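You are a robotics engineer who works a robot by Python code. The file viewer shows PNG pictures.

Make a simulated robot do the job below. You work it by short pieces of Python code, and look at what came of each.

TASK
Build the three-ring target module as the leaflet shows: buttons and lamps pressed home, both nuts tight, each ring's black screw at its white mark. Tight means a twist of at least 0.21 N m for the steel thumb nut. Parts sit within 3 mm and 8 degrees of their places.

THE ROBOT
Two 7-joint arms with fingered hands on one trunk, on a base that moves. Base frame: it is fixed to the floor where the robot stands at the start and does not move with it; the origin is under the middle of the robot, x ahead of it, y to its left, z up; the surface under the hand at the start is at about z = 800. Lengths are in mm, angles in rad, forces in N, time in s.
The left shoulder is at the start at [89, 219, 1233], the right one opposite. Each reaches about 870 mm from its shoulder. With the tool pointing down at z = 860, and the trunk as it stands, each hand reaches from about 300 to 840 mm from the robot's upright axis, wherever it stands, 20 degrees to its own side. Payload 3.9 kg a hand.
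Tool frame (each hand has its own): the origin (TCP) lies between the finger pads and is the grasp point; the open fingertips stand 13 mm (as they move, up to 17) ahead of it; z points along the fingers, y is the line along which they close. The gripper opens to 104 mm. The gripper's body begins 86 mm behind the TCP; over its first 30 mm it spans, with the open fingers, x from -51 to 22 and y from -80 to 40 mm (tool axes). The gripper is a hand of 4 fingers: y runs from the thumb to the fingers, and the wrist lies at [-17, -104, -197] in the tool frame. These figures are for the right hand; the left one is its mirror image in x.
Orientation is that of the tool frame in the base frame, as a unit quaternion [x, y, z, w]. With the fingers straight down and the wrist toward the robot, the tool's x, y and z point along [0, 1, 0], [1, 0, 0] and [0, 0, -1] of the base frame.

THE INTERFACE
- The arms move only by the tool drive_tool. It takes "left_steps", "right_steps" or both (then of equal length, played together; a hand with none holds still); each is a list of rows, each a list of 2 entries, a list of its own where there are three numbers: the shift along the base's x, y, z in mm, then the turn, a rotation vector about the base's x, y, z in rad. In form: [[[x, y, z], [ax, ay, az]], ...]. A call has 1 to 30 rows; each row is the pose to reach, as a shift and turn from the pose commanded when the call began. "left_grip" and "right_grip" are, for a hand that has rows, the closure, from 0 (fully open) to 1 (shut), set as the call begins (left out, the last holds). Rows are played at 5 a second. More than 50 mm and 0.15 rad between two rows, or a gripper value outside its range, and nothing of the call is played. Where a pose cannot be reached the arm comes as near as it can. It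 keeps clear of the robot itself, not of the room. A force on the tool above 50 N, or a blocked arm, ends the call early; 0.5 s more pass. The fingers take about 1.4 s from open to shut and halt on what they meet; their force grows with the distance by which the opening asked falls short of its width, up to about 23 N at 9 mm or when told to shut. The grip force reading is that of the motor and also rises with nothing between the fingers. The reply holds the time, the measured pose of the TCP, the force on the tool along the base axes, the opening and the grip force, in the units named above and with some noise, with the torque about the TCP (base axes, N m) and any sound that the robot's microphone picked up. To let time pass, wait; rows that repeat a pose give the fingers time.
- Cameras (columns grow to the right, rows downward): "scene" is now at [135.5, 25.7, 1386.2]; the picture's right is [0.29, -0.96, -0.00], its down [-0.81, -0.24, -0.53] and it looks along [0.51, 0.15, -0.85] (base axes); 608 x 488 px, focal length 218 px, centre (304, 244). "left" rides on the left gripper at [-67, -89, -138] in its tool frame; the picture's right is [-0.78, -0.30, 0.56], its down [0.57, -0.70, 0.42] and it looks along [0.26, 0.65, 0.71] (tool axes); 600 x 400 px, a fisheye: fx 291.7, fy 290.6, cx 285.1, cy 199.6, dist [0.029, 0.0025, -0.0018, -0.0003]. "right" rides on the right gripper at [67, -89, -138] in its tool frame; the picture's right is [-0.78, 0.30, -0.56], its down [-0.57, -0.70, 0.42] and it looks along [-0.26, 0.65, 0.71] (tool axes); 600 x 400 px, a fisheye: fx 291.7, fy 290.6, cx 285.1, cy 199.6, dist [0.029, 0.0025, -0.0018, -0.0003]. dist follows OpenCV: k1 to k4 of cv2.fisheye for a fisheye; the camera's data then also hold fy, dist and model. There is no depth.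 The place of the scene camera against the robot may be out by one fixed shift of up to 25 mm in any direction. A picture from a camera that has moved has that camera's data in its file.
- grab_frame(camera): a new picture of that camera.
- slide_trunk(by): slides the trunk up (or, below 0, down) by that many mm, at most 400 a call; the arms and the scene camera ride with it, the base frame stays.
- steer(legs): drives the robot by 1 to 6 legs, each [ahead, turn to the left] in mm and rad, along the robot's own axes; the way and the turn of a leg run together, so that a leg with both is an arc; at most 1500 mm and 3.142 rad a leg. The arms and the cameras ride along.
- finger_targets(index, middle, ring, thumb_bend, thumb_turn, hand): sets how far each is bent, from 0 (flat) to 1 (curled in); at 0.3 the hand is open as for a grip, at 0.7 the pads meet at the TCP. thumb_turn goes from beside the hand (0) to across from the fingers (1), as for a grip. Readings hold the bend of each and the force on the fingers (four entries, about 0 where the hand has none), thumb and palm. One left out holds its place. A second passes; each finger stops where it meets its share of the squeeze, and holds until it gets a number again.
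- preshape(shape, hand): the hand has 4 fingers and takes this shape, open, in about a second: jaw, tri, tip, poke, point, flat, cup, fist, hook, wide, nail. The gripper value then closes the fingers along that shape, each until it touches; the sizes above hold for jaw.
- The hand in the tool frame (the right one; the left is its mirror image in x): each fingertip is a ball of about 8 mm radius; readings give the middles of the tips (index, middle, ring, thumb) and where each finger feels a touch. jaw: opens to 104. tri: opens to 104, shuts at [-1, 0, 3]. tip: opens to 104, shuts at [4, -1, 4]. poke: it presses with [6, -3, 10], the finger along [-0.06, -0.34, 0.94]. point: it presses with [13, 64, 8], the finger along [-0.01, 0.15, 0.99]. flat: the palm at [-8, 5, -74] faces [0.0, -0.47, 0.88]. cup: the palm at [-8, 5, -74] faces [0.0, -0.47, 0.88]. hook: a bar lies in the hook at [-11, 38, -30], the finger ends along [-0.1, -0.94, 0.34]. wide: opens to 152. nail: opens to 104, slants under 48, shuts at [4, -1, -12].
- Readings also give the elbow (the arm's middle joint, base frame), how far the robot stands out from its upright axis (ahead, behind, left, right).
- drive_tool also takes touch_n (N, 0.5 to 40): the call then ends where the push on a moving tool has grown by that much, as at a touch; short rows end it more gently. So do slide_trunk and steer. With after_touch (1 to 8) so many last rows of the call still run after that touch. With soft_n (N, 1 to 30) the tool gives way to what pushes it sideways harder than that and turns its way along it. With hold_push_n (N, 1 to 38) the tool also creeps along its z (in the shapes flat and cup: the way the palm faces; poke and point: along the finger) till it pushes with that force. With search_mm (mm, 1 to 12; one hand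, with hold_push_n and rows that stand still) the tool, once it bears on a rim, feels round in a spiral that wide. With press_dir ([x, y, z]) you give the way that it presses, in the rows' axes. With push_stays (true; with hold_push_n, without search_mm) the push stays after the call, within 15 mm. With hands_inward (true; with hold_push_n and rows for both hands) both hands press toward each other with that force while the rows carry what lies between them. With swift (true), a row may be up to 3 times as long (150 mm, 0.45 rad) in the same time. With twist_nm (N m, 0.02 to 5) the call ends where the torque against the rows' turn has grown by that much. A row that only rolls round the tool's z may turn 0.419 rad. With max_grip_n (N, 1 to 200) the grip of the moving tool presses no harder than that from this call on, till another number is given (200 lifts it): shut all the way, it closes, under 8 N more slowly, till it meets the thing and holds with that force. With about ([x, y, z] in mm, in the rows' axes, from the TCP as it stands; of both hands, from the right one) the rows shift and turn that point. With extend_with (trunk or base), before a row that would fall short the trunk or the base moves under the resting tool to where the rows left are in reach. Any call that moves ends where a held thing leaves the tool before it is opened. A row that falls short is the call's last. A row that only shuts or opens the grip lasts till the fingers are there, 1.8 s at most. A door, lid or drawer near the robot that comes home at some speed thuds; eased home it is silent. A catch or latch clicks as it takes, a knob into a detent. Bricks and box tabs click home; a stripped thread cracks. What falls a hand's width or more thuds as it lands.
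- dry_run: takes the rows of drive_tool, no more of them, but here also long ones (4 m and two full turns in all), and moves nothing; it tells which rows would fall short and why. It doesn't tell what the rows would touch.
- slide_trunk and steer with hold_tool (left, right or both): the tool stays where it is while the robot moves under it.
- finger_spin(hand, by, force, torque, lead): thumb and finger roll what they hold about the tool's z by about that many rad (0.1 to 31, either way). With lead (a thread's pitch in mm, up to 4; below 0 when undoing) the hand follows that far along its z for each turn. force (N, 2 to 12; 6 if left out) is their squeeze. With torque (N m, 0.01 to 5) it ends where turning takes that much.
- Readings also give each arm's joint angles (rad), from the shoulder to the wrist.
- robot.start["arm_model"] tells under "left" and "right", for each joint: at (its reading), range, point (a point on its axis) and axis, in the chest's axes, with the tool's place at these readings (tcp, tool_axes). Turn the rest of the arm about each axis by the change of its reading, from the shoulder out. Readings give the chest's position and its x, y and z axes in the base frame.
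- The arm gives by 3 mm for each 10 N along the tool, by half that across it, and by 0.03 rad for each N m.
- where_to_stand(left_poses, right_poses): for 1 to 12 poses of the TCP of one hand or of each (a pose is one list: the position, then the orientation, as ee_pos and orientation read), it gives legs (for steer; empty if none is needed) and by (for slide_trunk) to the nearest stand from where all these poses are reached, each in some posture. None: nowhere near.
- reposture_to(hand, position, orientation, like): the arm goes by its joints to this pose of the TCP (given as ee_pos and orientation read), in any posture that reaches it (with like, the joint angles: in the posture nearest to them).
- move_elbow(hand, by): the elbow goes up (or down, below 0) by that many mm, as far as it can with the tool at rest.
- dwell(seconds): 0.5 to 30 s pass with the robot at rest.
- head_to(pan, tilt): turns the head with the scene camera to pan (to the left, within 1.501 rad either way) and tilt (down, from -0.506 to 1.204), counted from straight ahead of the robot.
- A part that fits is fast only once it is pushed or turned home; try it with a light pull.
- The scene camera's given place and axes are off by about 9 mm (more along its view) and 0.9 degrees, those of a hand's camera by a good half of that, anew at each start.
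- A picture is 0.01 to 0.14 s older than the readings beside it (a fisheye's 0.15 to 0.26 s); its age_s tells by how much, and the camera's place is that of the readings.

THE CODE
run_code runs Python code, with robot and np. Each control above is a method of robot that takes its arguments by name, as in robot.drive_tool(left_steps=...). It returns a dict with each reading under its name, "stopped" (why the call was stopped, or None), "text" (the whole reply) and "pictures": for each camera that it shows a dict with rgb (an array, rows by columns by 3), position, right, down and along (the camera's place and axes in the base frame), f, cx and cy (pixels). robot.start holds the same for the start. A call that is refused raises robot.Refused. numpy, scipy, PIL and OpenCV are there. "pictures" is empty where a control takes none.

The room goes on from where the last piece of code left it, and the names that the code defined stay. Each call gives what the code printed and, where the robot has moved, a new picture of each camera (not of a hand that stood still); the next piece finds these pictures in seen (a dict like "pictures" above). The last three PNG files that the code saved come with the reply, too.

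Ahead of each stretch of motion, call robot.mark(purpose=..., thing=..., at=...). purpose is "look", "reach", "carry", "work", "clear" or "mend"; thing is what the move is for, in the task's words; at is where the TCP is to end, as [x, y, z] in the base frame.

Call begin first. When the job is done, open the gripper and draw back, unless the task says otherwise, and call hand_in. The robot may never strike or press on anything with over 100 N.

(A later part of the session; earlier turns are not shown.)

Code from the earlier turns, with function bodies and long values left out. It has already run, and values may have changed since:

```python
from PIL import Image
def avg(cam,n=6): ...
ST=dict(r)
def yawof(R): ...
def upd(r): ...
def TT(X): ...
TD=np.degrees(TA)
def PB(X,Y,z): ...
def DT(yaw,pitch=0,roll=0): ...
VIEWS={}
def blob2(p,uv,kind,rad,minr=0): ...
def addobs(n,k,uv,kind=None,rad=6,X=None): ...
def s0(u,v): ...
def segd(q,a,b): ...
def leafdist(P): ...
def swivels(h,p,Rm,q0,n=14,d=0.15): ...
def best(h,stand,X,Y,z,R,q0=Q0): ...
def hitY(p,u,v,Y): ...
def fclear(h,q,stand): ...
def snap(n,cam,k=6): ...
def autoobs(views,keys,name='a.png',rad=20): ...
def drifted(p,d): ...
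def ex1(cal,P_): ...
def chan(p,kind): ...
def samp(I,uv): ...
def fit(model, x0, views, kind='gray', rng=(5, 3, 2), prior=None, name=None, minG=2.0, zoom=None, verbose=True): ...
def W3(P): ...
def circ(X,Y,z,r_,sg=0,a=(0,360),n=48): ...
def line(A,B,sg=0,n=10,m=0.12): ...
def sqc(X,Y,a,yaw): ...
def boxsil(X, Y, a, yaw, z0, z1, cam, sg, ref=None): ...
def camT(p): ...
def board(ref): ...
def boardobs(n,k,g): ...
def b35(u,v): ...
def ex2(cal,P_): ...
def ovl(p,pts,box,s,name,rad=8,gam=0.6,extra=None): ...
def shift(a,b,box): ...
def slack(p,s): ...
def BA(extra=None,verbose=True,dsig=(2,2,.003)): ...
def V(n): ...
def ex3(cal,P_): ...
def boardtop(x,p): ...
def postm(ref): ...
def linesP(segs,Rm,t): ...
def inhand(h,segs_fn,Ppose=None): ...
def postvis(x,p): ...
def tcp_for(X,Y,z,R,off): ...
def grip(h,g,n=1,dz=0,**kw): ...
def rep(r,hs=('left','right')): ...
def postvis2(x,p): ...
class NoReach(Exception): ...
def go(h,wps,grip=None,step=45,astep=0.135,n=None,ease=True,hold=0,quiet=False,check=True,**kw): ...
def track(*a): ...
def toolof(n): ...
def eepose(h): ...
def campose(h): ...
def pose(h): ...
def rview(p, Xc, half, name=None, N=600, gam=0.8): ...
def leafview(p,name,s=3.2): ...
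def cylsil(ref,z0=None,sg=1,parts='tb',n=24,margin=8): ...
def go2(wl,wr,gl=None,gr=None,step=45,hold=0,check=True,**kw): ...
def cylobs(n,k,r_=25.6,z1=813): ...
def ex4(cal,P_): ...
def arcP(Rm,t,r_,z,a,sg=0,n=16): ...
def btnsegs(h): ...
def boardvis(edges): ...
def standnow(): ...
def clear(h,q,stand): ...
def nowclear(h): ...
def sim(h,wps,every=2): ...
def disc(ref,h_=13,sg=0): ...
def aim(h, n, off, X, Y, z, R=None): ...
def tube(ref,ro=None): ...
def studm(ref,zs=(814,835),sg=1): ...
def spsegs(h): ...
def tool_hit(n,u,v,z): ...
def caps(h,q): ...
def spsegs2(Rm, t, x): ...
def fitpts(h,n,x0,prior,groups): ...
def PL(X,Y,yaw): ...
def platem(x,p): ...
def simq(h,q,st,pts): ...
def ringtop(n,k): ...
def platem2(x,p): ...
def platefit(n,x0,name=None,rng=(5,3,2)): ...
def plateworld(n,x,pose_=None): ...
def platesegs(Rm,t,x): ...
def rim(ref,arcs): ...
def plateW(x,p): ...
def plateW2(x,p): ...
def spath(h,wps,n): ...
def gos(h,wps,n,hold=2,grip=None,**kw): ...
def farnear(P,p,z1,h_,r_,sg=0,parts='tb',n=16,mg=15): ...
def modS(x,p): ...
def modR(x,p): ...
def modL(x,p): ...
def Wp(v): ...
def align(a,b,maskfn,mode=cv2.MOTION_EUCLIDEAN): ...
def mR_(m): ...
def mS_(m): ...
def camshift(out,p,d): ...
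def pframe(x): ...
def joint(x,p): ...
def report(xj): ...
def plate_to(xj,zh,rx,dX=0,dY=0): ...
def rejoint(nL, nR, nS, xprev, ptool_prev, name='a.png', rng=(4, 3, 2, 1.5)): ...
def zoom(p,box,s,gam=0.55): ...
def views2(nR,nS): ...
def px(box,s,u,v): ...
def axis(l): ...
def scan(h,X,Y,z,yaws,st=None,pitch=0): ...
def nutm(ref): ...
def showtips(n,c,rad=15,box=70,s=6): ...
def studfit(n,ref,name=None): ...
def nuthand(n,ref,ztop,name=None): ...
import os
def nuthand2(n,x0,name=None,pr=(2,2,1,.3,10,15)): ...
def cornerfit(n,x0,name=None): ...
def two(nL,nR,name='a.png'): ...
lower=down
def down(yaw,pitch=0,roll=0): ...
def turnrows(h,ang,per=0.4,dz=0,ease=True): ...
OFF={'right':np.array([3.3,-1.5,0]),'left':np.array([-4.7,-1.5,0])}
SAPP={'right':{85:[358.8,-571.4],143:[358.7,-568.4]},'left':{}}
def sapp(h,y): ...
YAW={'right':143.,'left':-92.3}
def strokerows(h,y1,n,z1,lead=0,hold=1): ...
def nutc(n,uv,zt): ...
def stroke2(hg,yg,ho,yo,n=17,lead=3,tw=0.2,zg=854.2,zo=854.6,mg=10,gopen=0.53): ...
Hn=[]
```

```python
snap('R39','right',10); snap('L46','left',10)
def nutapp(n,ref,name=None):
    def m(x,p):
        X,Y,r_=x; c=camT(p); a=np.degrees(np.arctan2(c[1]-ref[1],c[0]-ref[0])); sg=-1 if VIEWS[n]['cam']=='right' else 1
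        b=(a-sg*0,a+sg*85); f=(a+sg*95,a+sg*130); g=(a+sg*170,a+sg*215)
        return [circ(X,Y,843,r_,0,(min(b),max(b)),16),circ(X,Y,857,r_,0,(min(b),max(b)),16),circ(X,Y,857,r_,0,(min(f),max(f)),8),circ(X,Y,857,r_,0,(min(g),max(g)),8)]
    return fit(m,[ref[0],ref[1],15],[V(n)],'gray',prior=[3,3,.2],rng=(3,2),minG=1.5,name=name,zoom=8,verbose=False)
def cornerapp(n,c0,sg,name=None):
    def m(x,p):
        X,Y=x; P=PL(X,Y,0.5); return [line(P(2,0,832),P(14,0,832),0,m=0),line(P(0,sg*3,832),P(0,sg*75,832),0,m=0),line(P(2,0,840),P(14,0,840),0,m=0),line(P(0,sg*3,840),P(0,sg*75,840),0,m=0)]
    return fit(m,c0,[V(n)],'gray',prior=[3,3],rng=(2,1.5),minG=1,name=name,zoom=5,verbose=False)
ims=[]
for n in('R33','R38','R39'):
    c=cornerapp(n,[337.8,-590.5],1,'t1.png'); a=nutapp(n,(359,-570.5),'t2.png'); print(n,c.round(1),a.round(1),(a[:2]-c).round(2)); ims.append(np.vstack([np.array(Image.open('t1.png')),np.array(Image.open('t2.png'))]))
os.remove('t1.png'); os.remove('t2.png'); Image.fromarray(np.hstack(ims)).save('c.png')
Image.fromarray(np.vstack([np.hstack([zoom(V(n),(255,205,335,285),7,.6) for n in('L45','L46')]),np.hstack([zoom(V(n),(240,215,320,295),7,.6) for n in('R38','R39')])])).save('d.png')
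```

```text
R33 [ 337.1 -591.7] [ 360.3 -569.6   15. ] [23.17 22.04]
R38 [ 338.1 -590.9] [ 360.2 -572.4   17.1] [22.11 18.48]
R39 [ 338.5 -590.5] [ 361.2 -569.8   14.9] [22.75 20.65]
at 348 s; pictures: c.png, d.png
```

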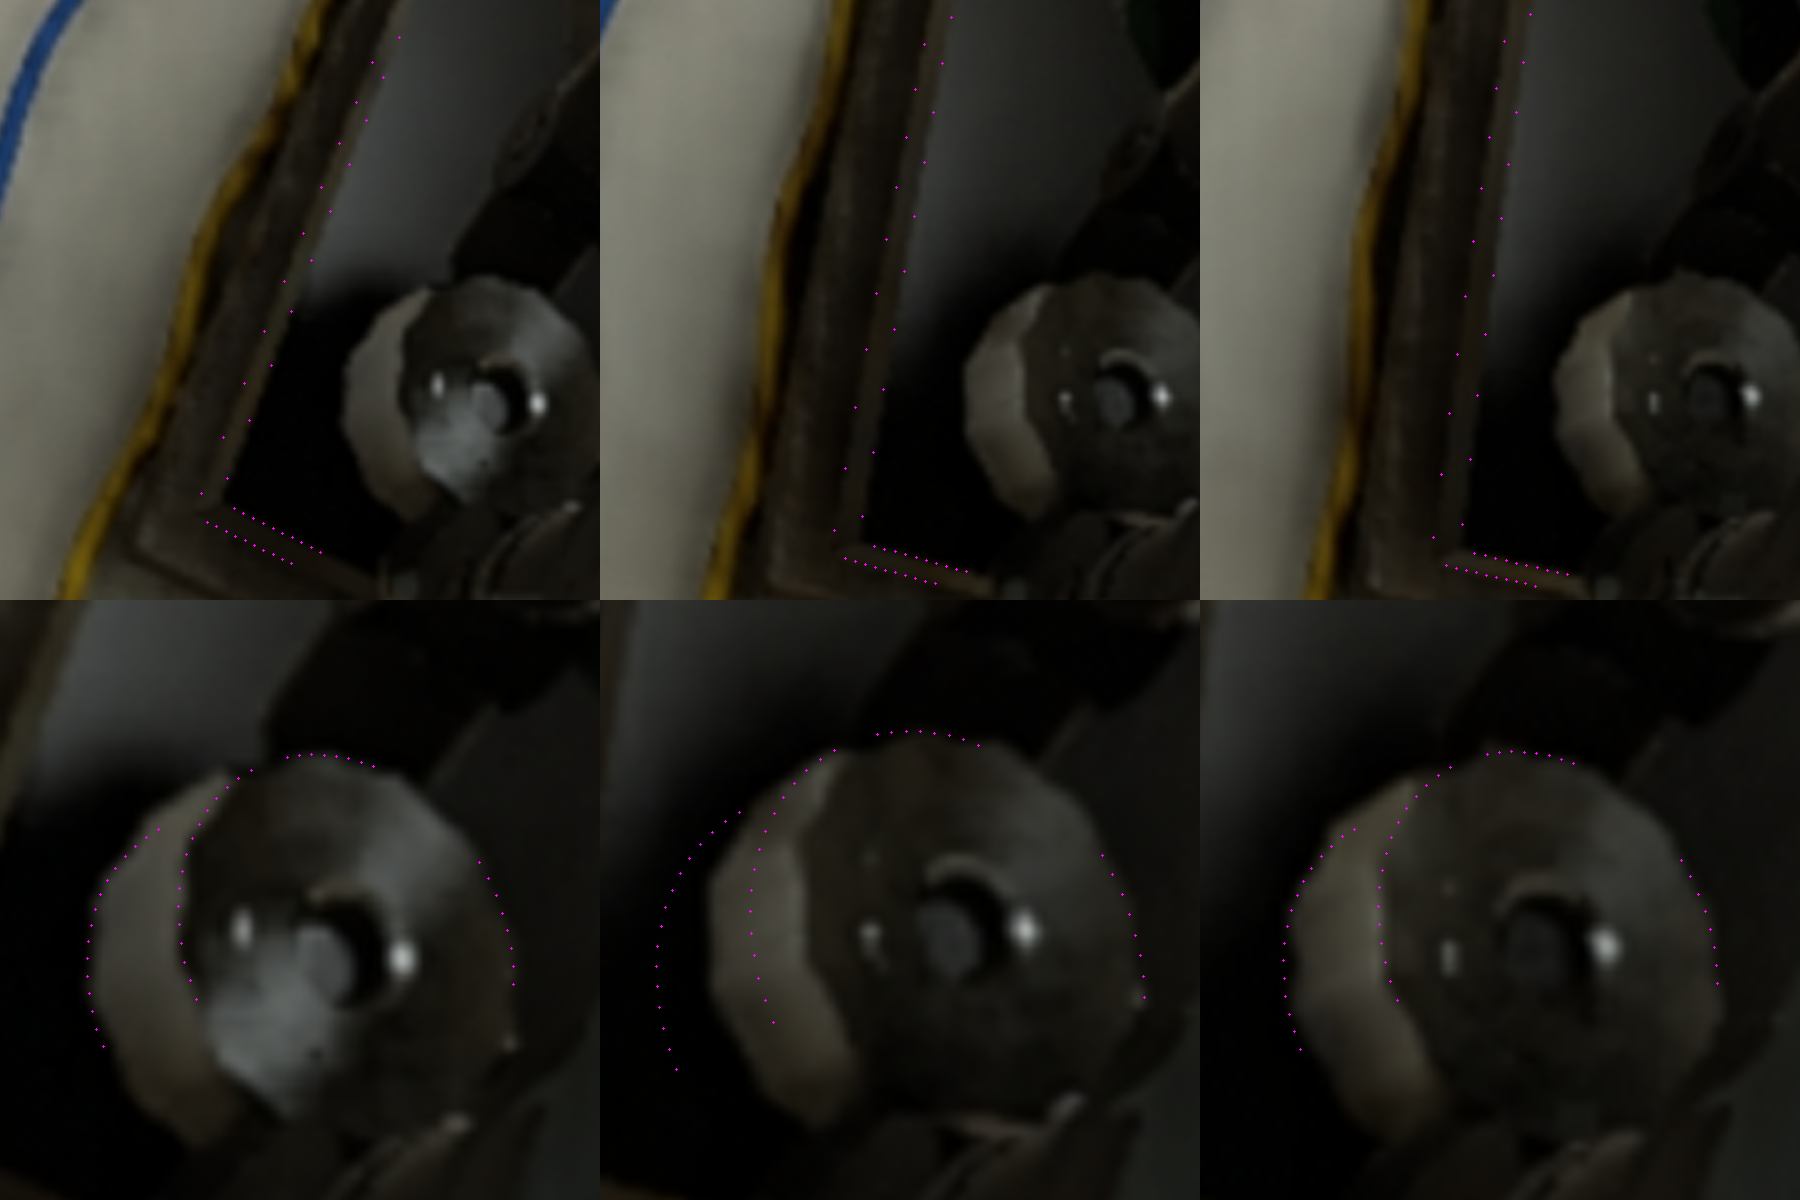

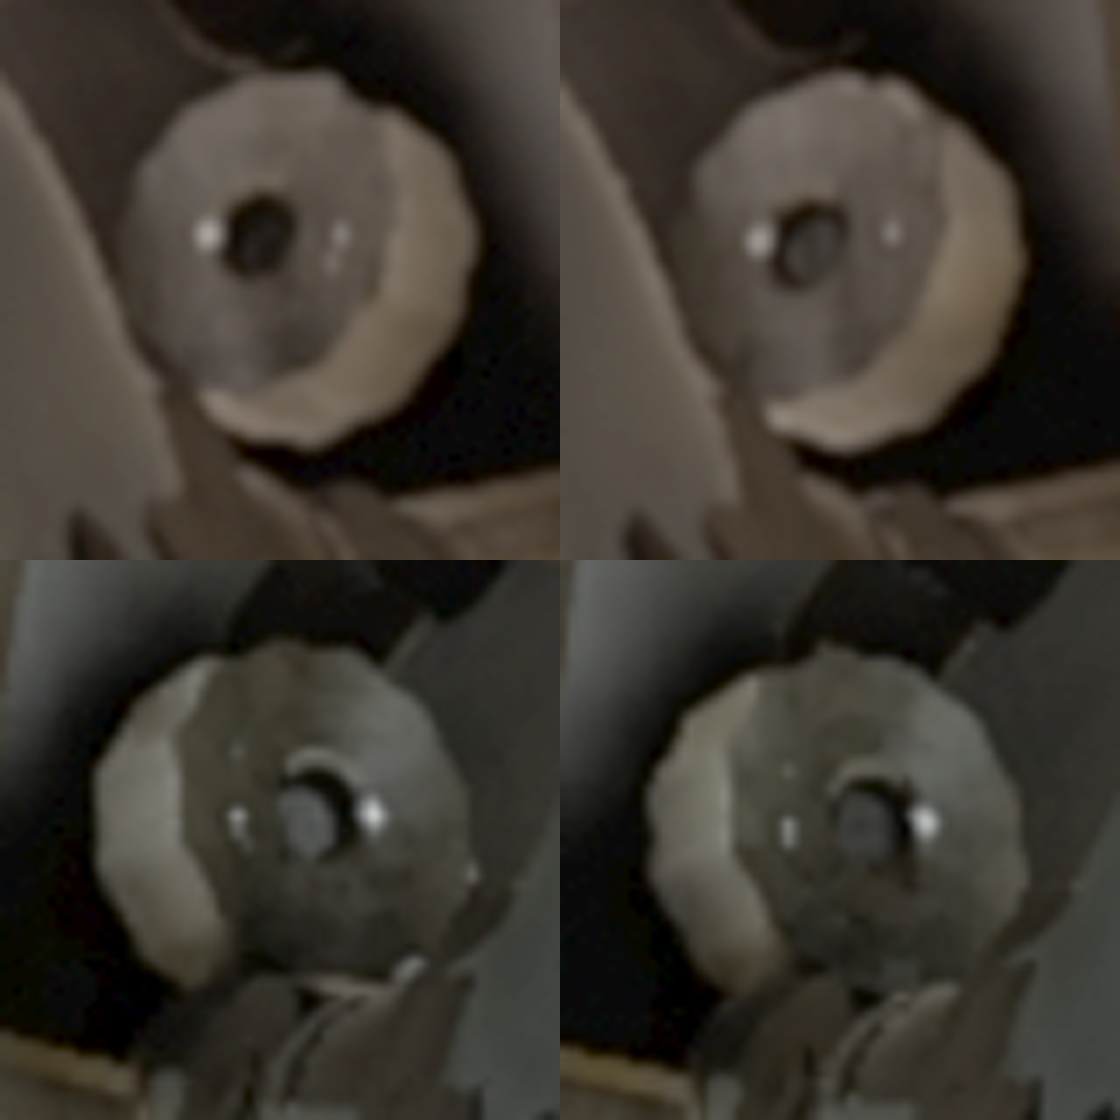

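```python
SAPP['right'][85]=[359.1,-569.9]; SAPP['left'][-205]=[355.8,-145.3]
Hn=[]
for i in range(6):
    r=stroke2('left',-215,'right',215,n=20,zg=853.7,zo=854.3)
    if r['stopped']: break
    r=stroke2('right',60,'left',-62,n=20,zg=853.9,zo=854.1)
    if r['stopped']: break
    Hn.append(np.vstack([zoom(avg('left',3),(255,205,335,285),4,.6),zoom(avg('right',3),(240,215,320,295),4,.6)]))
if Hn: Image.fromarray(np.hstack(Hn)).save('e.png')
print(i,YAW)
```

```text
t 353.9 stopped: None
  left T [ 351.1 -148.5  853.5] yawT 145.1 tiltT [0.1 0. ] F [ 1.2  3.  -0.3] Tq [0.   0.01 0.03] gap 27.1 gf 10.2 [9.4, 0.0, 0.0, 0.1, 8.6, 0.0]
  right T [ 353.8 -566.5  853.2] yawT -145.1 tiltT [-0.1  0.2] F [ 0.6 -0.1  0.8] Tq [-0.   -0.01 -0.02] gap 48.9 gf 0.1 [0.0, 0.1, 0.0, 0.1, 0.1, 0.0]
  mean [ 1.6  1.9 -0.2] [-8.4, 18.5, 4.3] [-0.1, -23.7, 2.9]
t 360.4 stopped: None
  left T [ 361.  -146.6  855.1] yawT -62.0 tiltT [-0.3  0. ] F [-0.1 -0.8 -0.1] Tq [ 0.02 -0.01  0.01] gap 48.4 gf 0.0 [0.0, 0.0, 0.0, 0.0, 0.1, 0.0]
  right T [ 362.9 -571.1  853.3] yawT 60.2 tiltT [-0.2 -0. ] F [ 2.4  0.9 -0.2] Tq [ 0.02 -0.04 -0.04] gap 25.5 gf 10.1 [10.6, 0.0, 0.0, 0.1, 9.1, 0.0]
  mean [3.1 1.3 0.1] [7.4, 19.1, 4.2] [-0.3, -21.0, 2.9]
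t 366.6 stopped: None
  left T [ 351.1 -147.3  852.7] yawT 144.7 tiltT [ 0.3 -0.2] F [-1.3  0.6  3.8] Tq [0.02 0.   0.04] gap 24.1 gf 10.4 [10.1, 0.1, 0.0, 0.0, 9.5, 0.1]
  right T [ 351.8 -567.1  855.1] yawT -145.1 tiltT [-0.2 -0.4] F [0.4 0.1 0.3] Tq [0.01 0.01 0.02] gap 48.6 gf 0.1 [0.1, 0.1, 0.0, 0.0, 0.0, 0.0]
  mean [-0.6  0.2  2.6] [-7.9, 17.4, 5.0] [0.9, -22.8, 3.0]
t 372.8 stopped: None
  left T [ 361.2 -146.   854. ] yawT -61.9 tiltT [-0.4  0.1] F [-0.4  0.3 -0.4] Tq [ 0.01 -0.   -0.02] gap 49.1 gf 0.1 [0.0, 0.0, 0.0, 0.1, 0.0, 0.0]
  right T [ 364.  -570.7  853.7] yawT 59.9 tiltT [ 0.1 -0. ] F [2.  1.3 2.4] Tq [ 0.02 -0.02  0.04] gap 24.6 gf 9.4 [11.1, 0.0, 0.0, 0.1, 10.0, 0.0]
  mean [3.  1.5 1.5] [8.2, 18.1, 4.7] [-1.4, -22.3, 3.5]
t 379.6 stopped: None
  left T [ 352.2 -148.   854.3] yawT 145.5 tiltT [ 0.2 -0.3] F [-1.3  0.1  0.5] Tq [-0.03 -0.01  0.02] gap 27.1 gf 10.2 [9.3, 0.0, 0.0, 0.0, 8.5, 0.1]
  right T [ 351.7 -566.3  853.7] yawT -145.1 tiltT [-0.1  0.1] F [ 0.6 -0.2  0.5] Tq [ 0.02 -0.01  0.02] gap 48.8 gf 0.1 [0.0, 0.0, 0.0, 0.1, 0.1, 0.1]
  mean [-0.9  0.6 -0.3] [-8.1, 17.7, 3.7] [0.3, -23.4, 2.4]
t 386.3 stopped: None
  left T [ 360.1 -145.9  854.2] yawT -62.4 tiltT [-0.5  0.4] F [-0.4  0.2  0. ] Tq [-0.01 -0.02  0.01] gap 47.9 gf 0.0 [0.0, 0.0, 0.0, 0.2, 0.0, 0.1]
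  right T [ 364.1 -570.2  854. ] yawT 60.3 tiltT [-0.3  0.3] F [1.8 1.5 0.1] Tq [ 0.   -0.03  0.01] gap 26.3 gf 10.6 [9.7, 0.1, 0.1, 0.0, 9.1, 0.1]
  mean [2.  0.9 0. ] [7.6, 18.7, 4.4] [0.1, -23.3, 1.4]
t 392.6 stopped: None
  left T [ 352.8 -148.   853.6] yawT 145.4 tiltT [0.3 0.2] F [0.8 1.7 0. ] Tq [ 0.   -0.03  0.01] gap 26.2 gf 9.7 [9.0, 0.0, 0.0, 0.1, 8.3, 0.1]
  right T [ 352.4 -567.8  855.3] yawT -145.2 tiltT [-0.2  0.1] F [ 0.1 -0.4 -0.6] Tq [-0.05  0.   -0.03] gap 48.4 gf 0.1 [0.1, 0.0, 0.0, 0.0, 0.0, 0.0]
  mean [0.6 2.1 0.2] [-7.8, 18.3, 4.3] [-0.2, -23.3, 3.2]
t 398.9 stopped: None
  left T [ 359.1 -146.5  853.9] yawT -62.4 tiltT [-0.4  0.3] F [-1.   1.1 -0.3] Tq [ 0.02  0.02 -0.01] gap 48.0 gf 0.1 [0.1, 0.0, 0.0, 0.0, 0.0, 0.0]
  right T [ 363.2 -570.6  854.8] yawT 60.0 tiltT [-0.1  0.1] F [0.1 0.4 1.9] Tq [0.   0.   0.01] gap 21.9 gf 10.5 [10.6, 0.0, 0.1, 0.0, 9.9, 0.0]
  mean [1.3 0.5 1.7] [8.2, 17.5, 5.2] [0.2, -22.5, 2.8]
t 405.1 stopped: None
  left T [ 352.1 -148.1  853.7] yawT 145.1 tiltT [ 0.4 -0.1] F [ 1.1 -0.5  0.6] Tq [-0.04  0.02  0.06] gap 27.0 gf 9.7 [8.6, 0.0, 0.0, 0.0, 10.4, 0.1]
  right T [ 353.3 -566.8  852.9] yawT -145.1 tiltT [-0.3  0.2] F [-1.1  0.2 -0.6] Tq [ 0.02  0.   -0.02] gap 48.1 gf 0.2 [0.0, 0.0, 0.0, 0.1, 0.6, 0.0]
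  mean [ 1.4 -0.3  0.1] [-8.3, 18.0, 3.7] [-0.2, -23.1, 2.3]
t 411.2 stopped: None
  left T [ 360.5 -144.6  855.1] yawT -62.0 tiltT [-0.5  0.4] F [-0.9 -0.1  0.1] Tq [ 0.02 -0.02 -0.02] gap 48.7 gf 0.1 [0.1, 0.1, 0.0, 0.0, 0.1, 0.0]
  right T [ 363.  -571.7  853.2] yawT 60.1 tiltT [-0.3  0.1] F [ 1.  -1.4 -0.1] Tq [-0.02 -0.02  0.01] gap 26.3 gf 10.2 [9.3, 0.1, 0.0, 0.0, 9.9, 0.0]
  mean [ 1.8 -1.2  0.1] [8.0, 18.9, 3.6] [-0.3, -21.8, 2.9]
t 417.4 stopped: None
  left T [ 352.6 -148.1  853.9] yawT 145.2 tiltT [ 0.2 -0. ] F [1.4 1.2 2.9] Tq [-0.02 -0.02  0.09] gap 25.0 gf 10.8 [9.7, 0.0, 0.0, 0.1, 10.1, 0.0]
  right T [ 353.7 -564.6  855. ] yawT -144.8 tiltT [-0.1 -0.3] F [0.8 0.3 0.8] Tq [-0.   -0.01  0.03] gap 49.3 gf 0.1 [0.0, 0.1, 0.0, 0.1, 0.0, 0.0]
  mean [0.6 0.2 2.8] [-7.6, 18.5, 4.3] [0.6, -23.3, 2.7]
t 425.9 stopped: None
  left T [ 359.  -144.9  852.6] yawT -62.3 tiltT [-0.4  0.1] F [-0.1  0.1  0. ] Tq [-0.02  0.03  0.03] gap 48.2 gf 0.1 [0.1, 0.0, 0.1, 0.0, 0.0, 0.0]
  right T [ 360.1 -570.1  855.9] yawT 59.7 tiltT [-0.4  0.2] F [-5.2  4.2  0.1] Tq [ 0.05  0.45 -0.05] gap 20.5 gf 9.7 [0.0, 0.0, 0.0, 0.0, 0.0, 0.0]
  mean [-3.2  3.   4.1] [7.8, 15.4, 3.9] [-3.9, -19.4, 1.9]
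5 {'right': np.float64(59.69538826908271), 'left': np.float64(-62.3073463539414)}
at 426 s; pictures: scene, right, left, e.png
```

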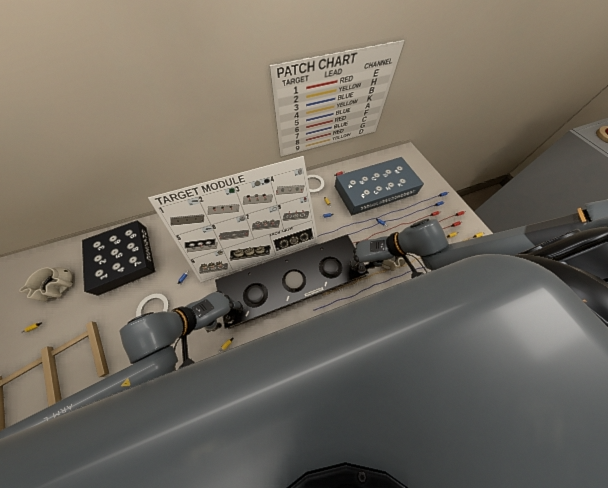

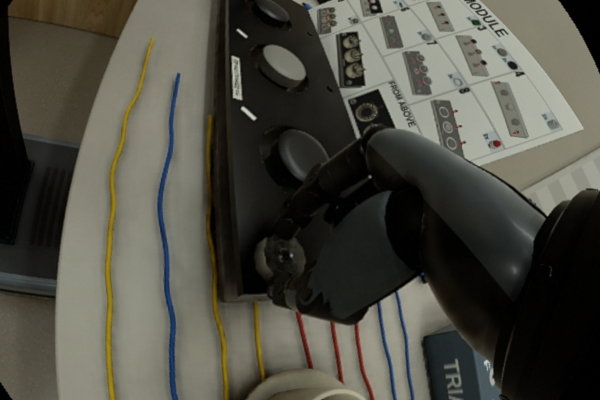

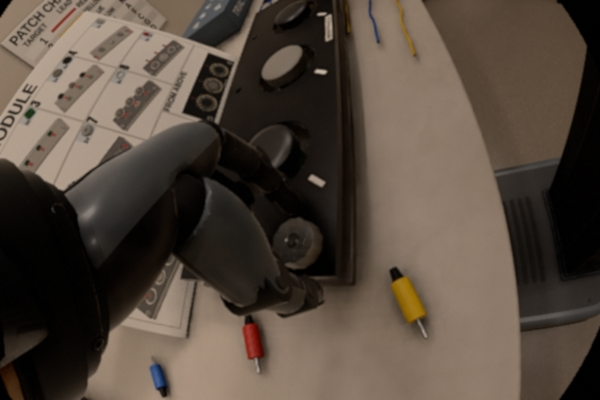

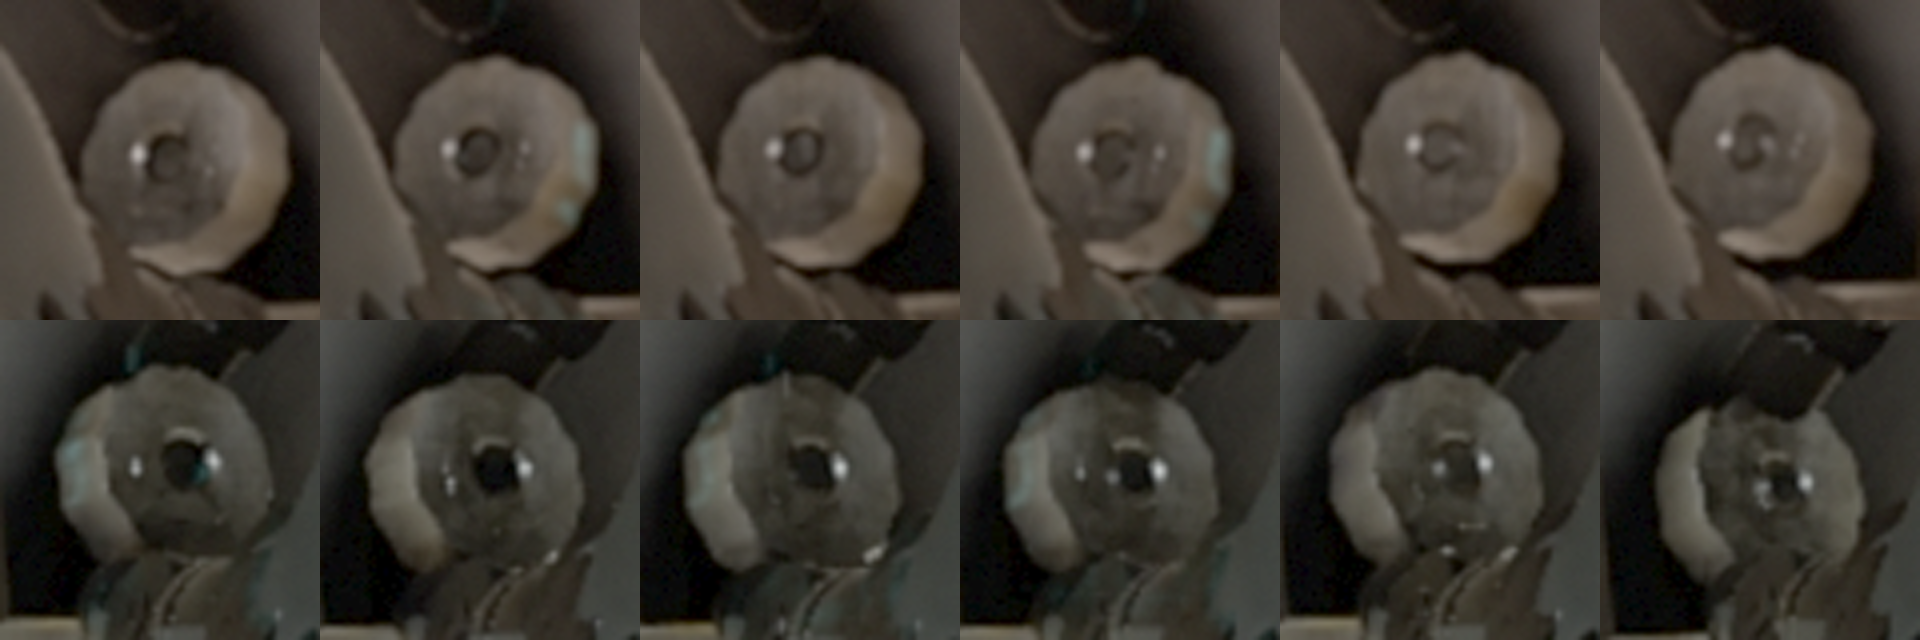

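```python
robot.mark(purpose='work',thing='right thumb nut',at=tcp_for(*sapp('right',150),852,DT(150),OFF['right']).round().tolist())
O=strokerows('right',150,11,854.5,lead=3,hold=1)
r=upd(robot.drive_tool(right_steps=O,right_grip=0.58)); rep(r); YAW['right']=150
snap('R40','right')
lower('right',7,touch=2,n=7); print(ST['right_fingertips'],ST['right_touch'])
r=upd(robot.dwell(seconds=0.5)); rep(r); print(TT(ST['right_mean force']))
snap('R41','right'); snap('L47','left'); two('L47','R41','f.png')
```

```text
t 430.6 stopped: None
  left T [ 359.2 -145.3  853.3] yawT -62.3 tiltT [-0.5  0.1] F [0.1 0.1 1.6] Tq [-0.01 -0.01  0.  ] gap 48.2 gf 0.1 [0.1, 0.0, 0.0, 0.0, 0.1, 0.1]
  right T [ 360.4 -566.1  852.8] yawT 150.3 tiltT [0. 0.] F [-0.4 -0.2  0.1] Tq [ 0.   -0.02  0.02] gap 43.7 gf 0.0 [0.1, 0.2, 0.1, 0.1, 0.0, 0.1]
t 432.3 stopped: None
  right T [ 360.  -563.9  851.4] yawT 150.0 tiltT [ 0.8 -0.4] F [-0.7 -1.1 23.5] Tq [-0.46 -0.7  -0.07] gap 44.7 gf 0.1 [0.0, 0.1, 0.0, 0.0, 0.0, 0.1]
[[9.4, 27.7, 4.1], [-11.4, -3.7, -46.4], [-30.6, -7.0, -53.4], [-0.9, -31.0, 2.5]] [[8.3, 14.9, 3.5], None, None, [1.2, -15.8, 2.5]]
t 432.8 stopped: None
  left T [ 358.8 -144.9  852.6] yawT -62.3 tiltT [-0.3  0.1] F [0.2 0.9 1.1] Tq [-0.03  0.03 -0.01] gap 48.2 gf 0.1 [0.0, 0.0, 0.0, 0.0, 0.0, 0.0]
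  right T [ 360.9 -563.6  852. ] yawT 150.0 tiltT [ 0.9 -0.5] F [-0.4  0.5 10.2] Tq [-0.24 -0.22  0.01] gap 44.2 gf 0.0 [0.1, 0.0, 0.0, 0.0, 0.5, 0.0]
[ 0.2 -0.7 17. ]
at 433 s; pictures: scene, right, f.png
```

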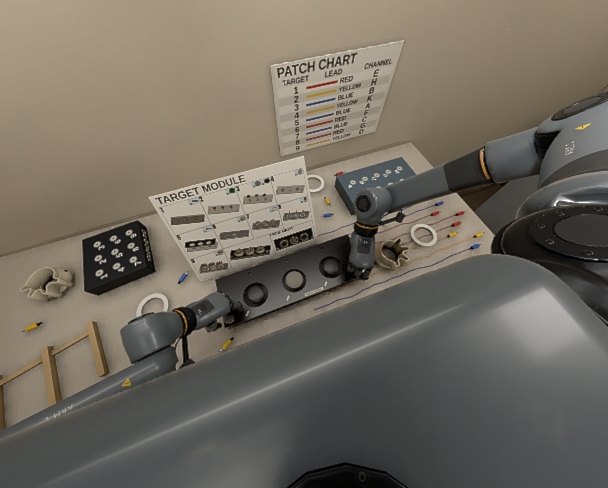

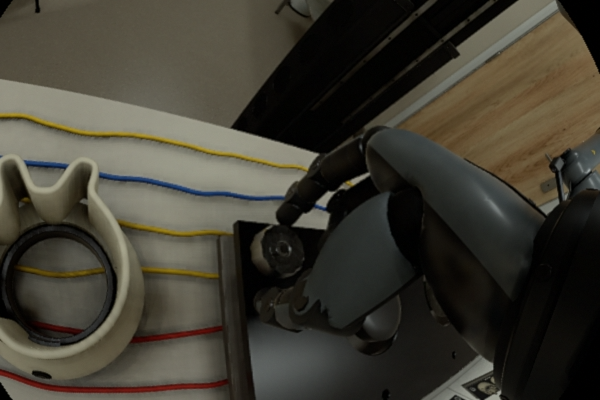

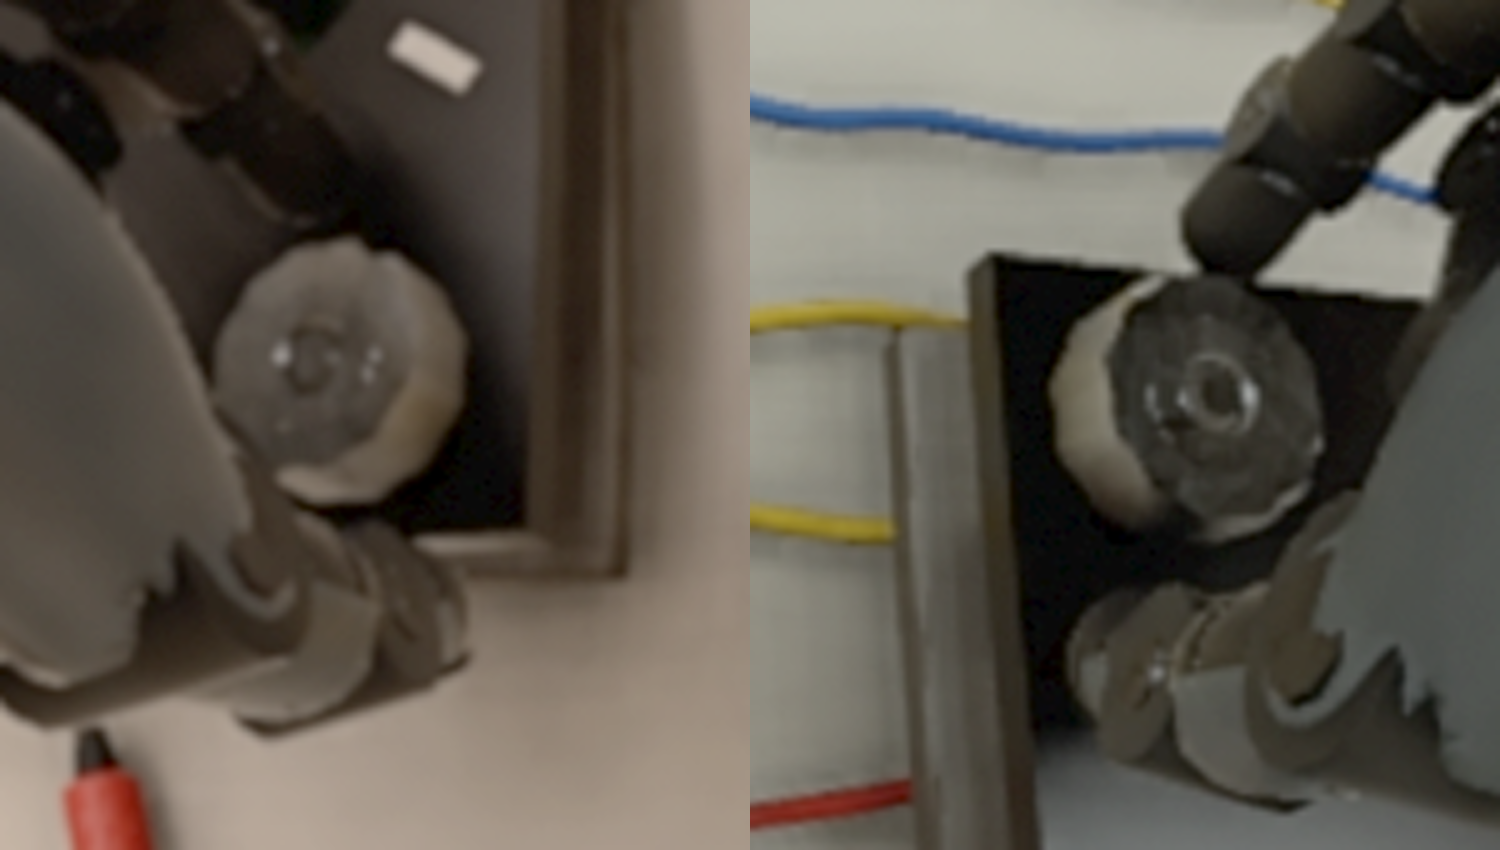

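```python
r=upd(robot.dwell(seconds=0.5)); rep(r,('right',)); f=TT(ST['right_mean force'])[2]; print(f)
dz=max(0.3*f+0.3,0.3)
r=upd(robot.drive_tool(right_steps=[[[0,0,round(dz,2)],[0,0,0]]]*4)); rep(r); print(dz,TT(ST['right_mean force']))
snap('R42','right')
print(nutc('R42',(190+(1218-750)/5-.4,170+394/5-.4),-1.0))
ovl(V('R42'),[],np.array([230,200,330,320]),7,'g.png',extra=[arcP(toolof('R42')[1],toolof('R42')[0]+toolof('R42')[1].apply([3.3,-1.5,-0.5]),15,0,(0,350),0,36)[0]])
```

```text
t 433.3 stopped: None
  right T [ 360.9 -563.6  852. ] yawT 150.0 tiltT [ 0.9 -0.5] F [ 0.1 -1.1 24.8] Tq [-0.49 -0.72 -0.07] gap 44.2 gf 0.0 [0.0, 0.0, 0.0, 0.1, 0.0, 0.0]
17.3
t 434.4 stopped: None
  left T [ 360.1 -144.9  853.4] yawT -62.3 tiltT [-0.4  0.2] F [ 0.3 -0.1 -0.2] Tq [-0.02 -0.02  0.02] gap 48.2 gf 0.1 [0.0, 0.1, 0.1, 0.0, 0.1, 0.0]
  right T [ 359.9 -565.8  853.3] yawT 150.2 tiltT [ 0.1 -0.1] F [ 0.1 -0.7  6.1] Tq [-0.15 -0.17 -0.03] gap 43.5 gf 0.1 [0.0, 0.0, 0.1, 0.1, 0.0, 0.0]
5.49 [-0.1  0.2  4.4]
(array([ 4.5,  0.5, -1. ]), array([ 357.4, -568.6,  854.5]))
at 434 s; pictures: scene, g.png
```

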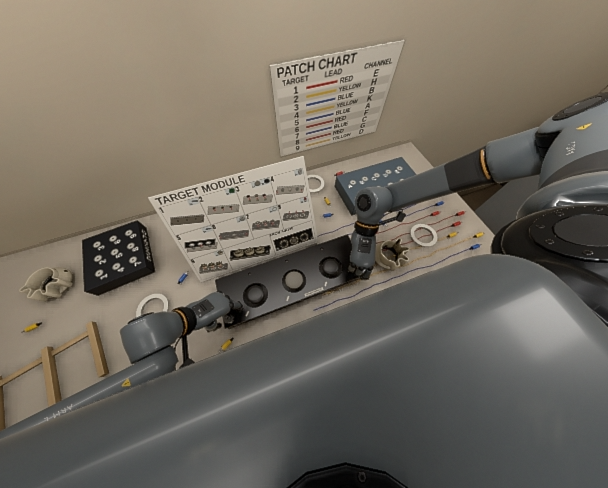

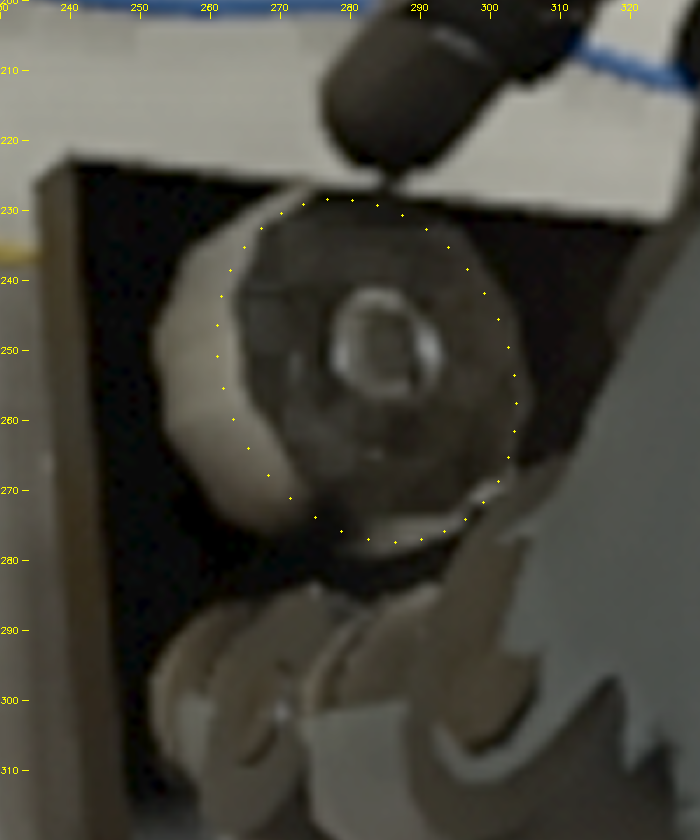

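```python
p,R=pose('right'); d=R.apply([0,2.0,0]); d[2]=1.1
r=upd(robot.drive_tool(right_steps=[[d.round(2).tolist(),[0,0,0]]]*5,left_steps=[[[0,0,0],[0,0,0]]]*5,right_grip=1,left_grip=1,max_grip_n=16)); rep(r)
r=upd(robot.dwell(seconds=0.5)); rep(r); print(TT(ST['left_mean force']),TT(ST['right_mean force']),r.get('left_touch'),r.get('right_touch'),ST['left_fingertips'],ST['right_fingertips'])
snap('R43','right'); snap('L48','left'); two('L48','R43','h.png')
```

```text
t 435.9 stopped: None
  left T [ 359.7 -146.8  854.6] yawT -62.4 tiltT [-0.6  0.1] F [-0.5 -2.8  1.6] Tq [ 0.14 -0.02  0.02] gap 16.6 gf 15.8 [6.6, 0.1, 0.0, 0.0, 5.5, 0.0]
  right T [ 358.  -566.4  854. ] yawT 150.0 tiltT [-0.1 -0.3] F [-0.  -1.1  1.5] Tq [ 0.01 -0.1  -0.05] gap 16.8 gf 10.8 [7.9, 0.1, 0.0, 0.0, 8.7, 0.1]
t 436.4 stopped: None
  left T [ 358.7 -148.1  854.2] yawT -62.2 tiltT [-0.6 -0.1] F [-3.3 -4.4  3.1] Tq [-0.28  0.23  0.09] gap 13.3 gf 16.0 [0.0, 0.2, 0.1, 0.0, 0.0, 0.1]
  right T [ 356.4 -566.   853.4] yawT 150.0 tiltT [-0.1 -0.2] F [-2.6 -4.3  4.5] Tq [-0.37  0.33 -0.02] gap 15.5 gf 8.9 [0.1, 0.0, 0.0, 0.0, 0.0, 0.0]
[-1.2 -3.5  3.1] [-1.7 -2.7  4.3] None None [[-8.2, 13.1, 4.8], [10.1, -4.3, -51.8], [29.8, -7.9, -59.4], [4.7, -18.9, 1.9]] [[7.9, 14.5, 3.6], [-10.7, -2.9, -51.4], [-29.7, -7.0, -58.9], [-3.6, -19.7, 2.9]]
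at 436 s; pictures: scene, right, left, h.png
```

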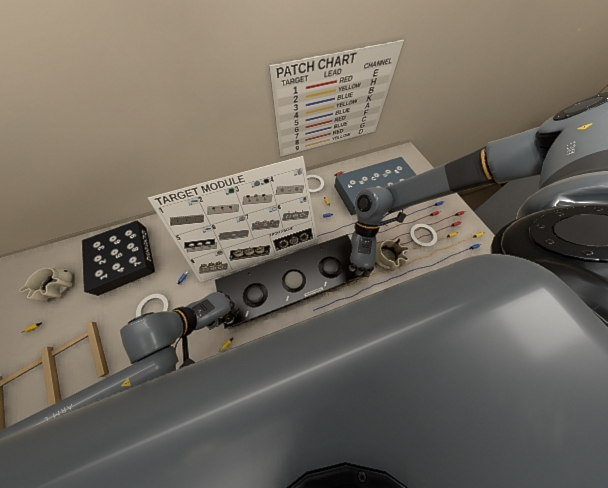

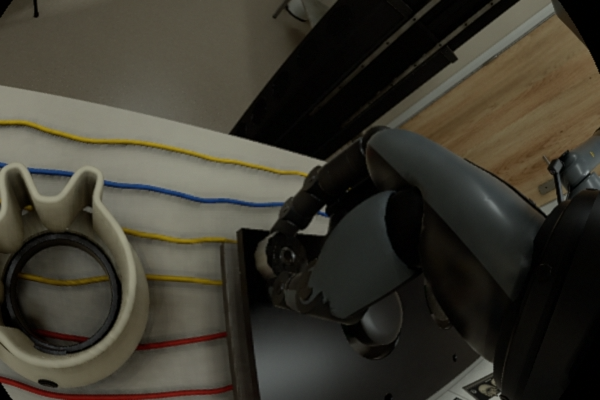

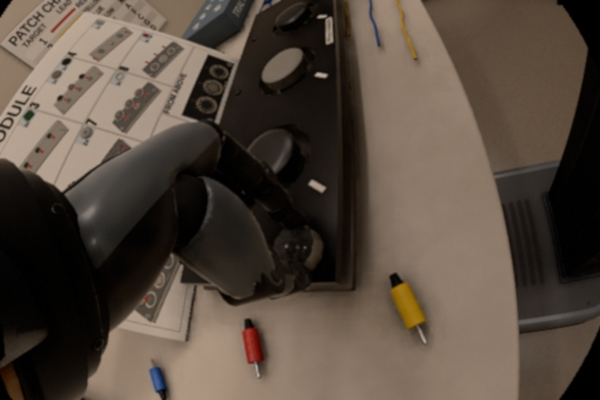

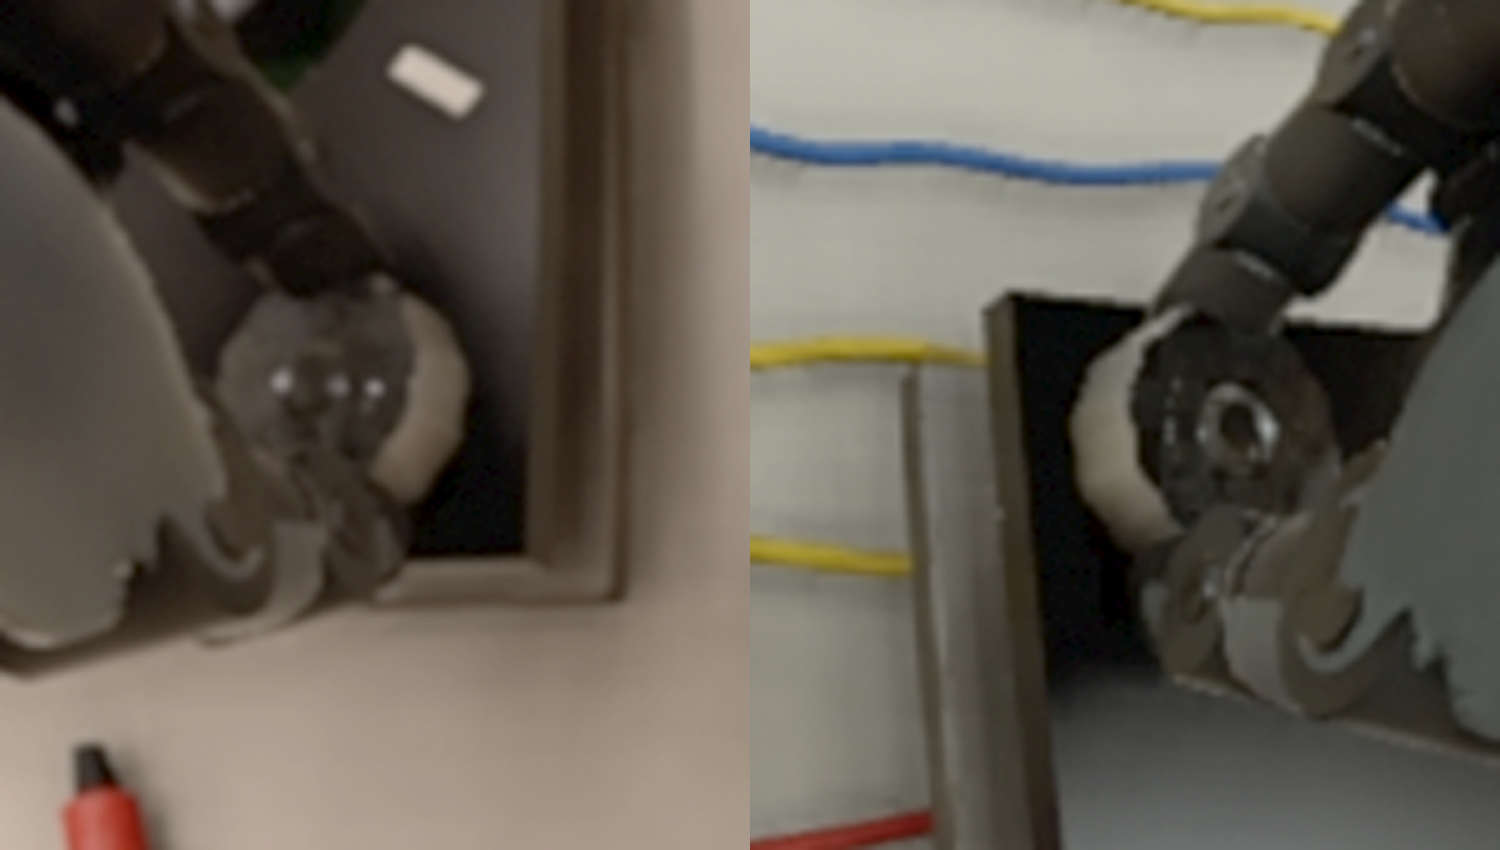

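```python
r=upd(robot.drive_tool(right_steps=[[[0,0,0],[0,0,0]]]*4,left_steps=[[[0,0,0],[0,0,0]]]*4,right_grip=0.56,left_grip=0.56,max_grip_n=10)); rep(r)
print(TT(ST['left_mean force']),TT(ST['right_mean force']),r.get('left_touch'),r.get('right_touch'),ST['left_fingertips'],ST['right_fingertips'])
snap('R44','right'); snap('L49','left'); snap('S21','scene'); two('L49','R44','a.png')
def ringpts(n,off,rad=15): p0,R0_=toolof(n); return arcP(R0_,p0+R0_.apply(off),rad,0,(0,350),0,36)[0]
Image.fromarray(np.hstack([rview(V('R44'),PB(355,-147,848),40,gam=.6),rview(V('L49'),PB(359,-570,848),40,gam=.6)])).save('b.png')
```

```text
t 439.8 stopped: None
  left T [ 358.  -146.1  854.4] yawT -62.3 tiltT [-0.5  0.4] F [-0.7  0.3 -0.3] Tq [ 0.01 -0.03 -0.01] gap 46.1 gf 0.0 [0.0, 0.1, 0.1, 0.0, 0.0, 0.0]
  right T [ 357.5 -566.6  853.5] yawT 150.0 tiltT [-0.1 -0.3] F [-0.1 -0.3 -0.1] Tq [ 0.02  0.02 -0.02] gap 44.7 gf 0.1 [0.0, 0.0, 0.1, 0.1, 0.0, 0.0]
[-0.1 -0.3  0.3] [ 0.1 -0.2  0.2] None None [[-9.3, 29.8, 3.6], [10.8, -3.2, -46.2], [30.3, -7.8, -54.3], [-0.5, -32.2, 3.2]] [[8.8, 30.2, 5.3], [-11.2, -3.3, -46.1], [-31.3, -7.0, -54.0], [0.5, -33.0, 2.9]]
at 440 s; pictures: scene, right, left, a.png, b.png
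```

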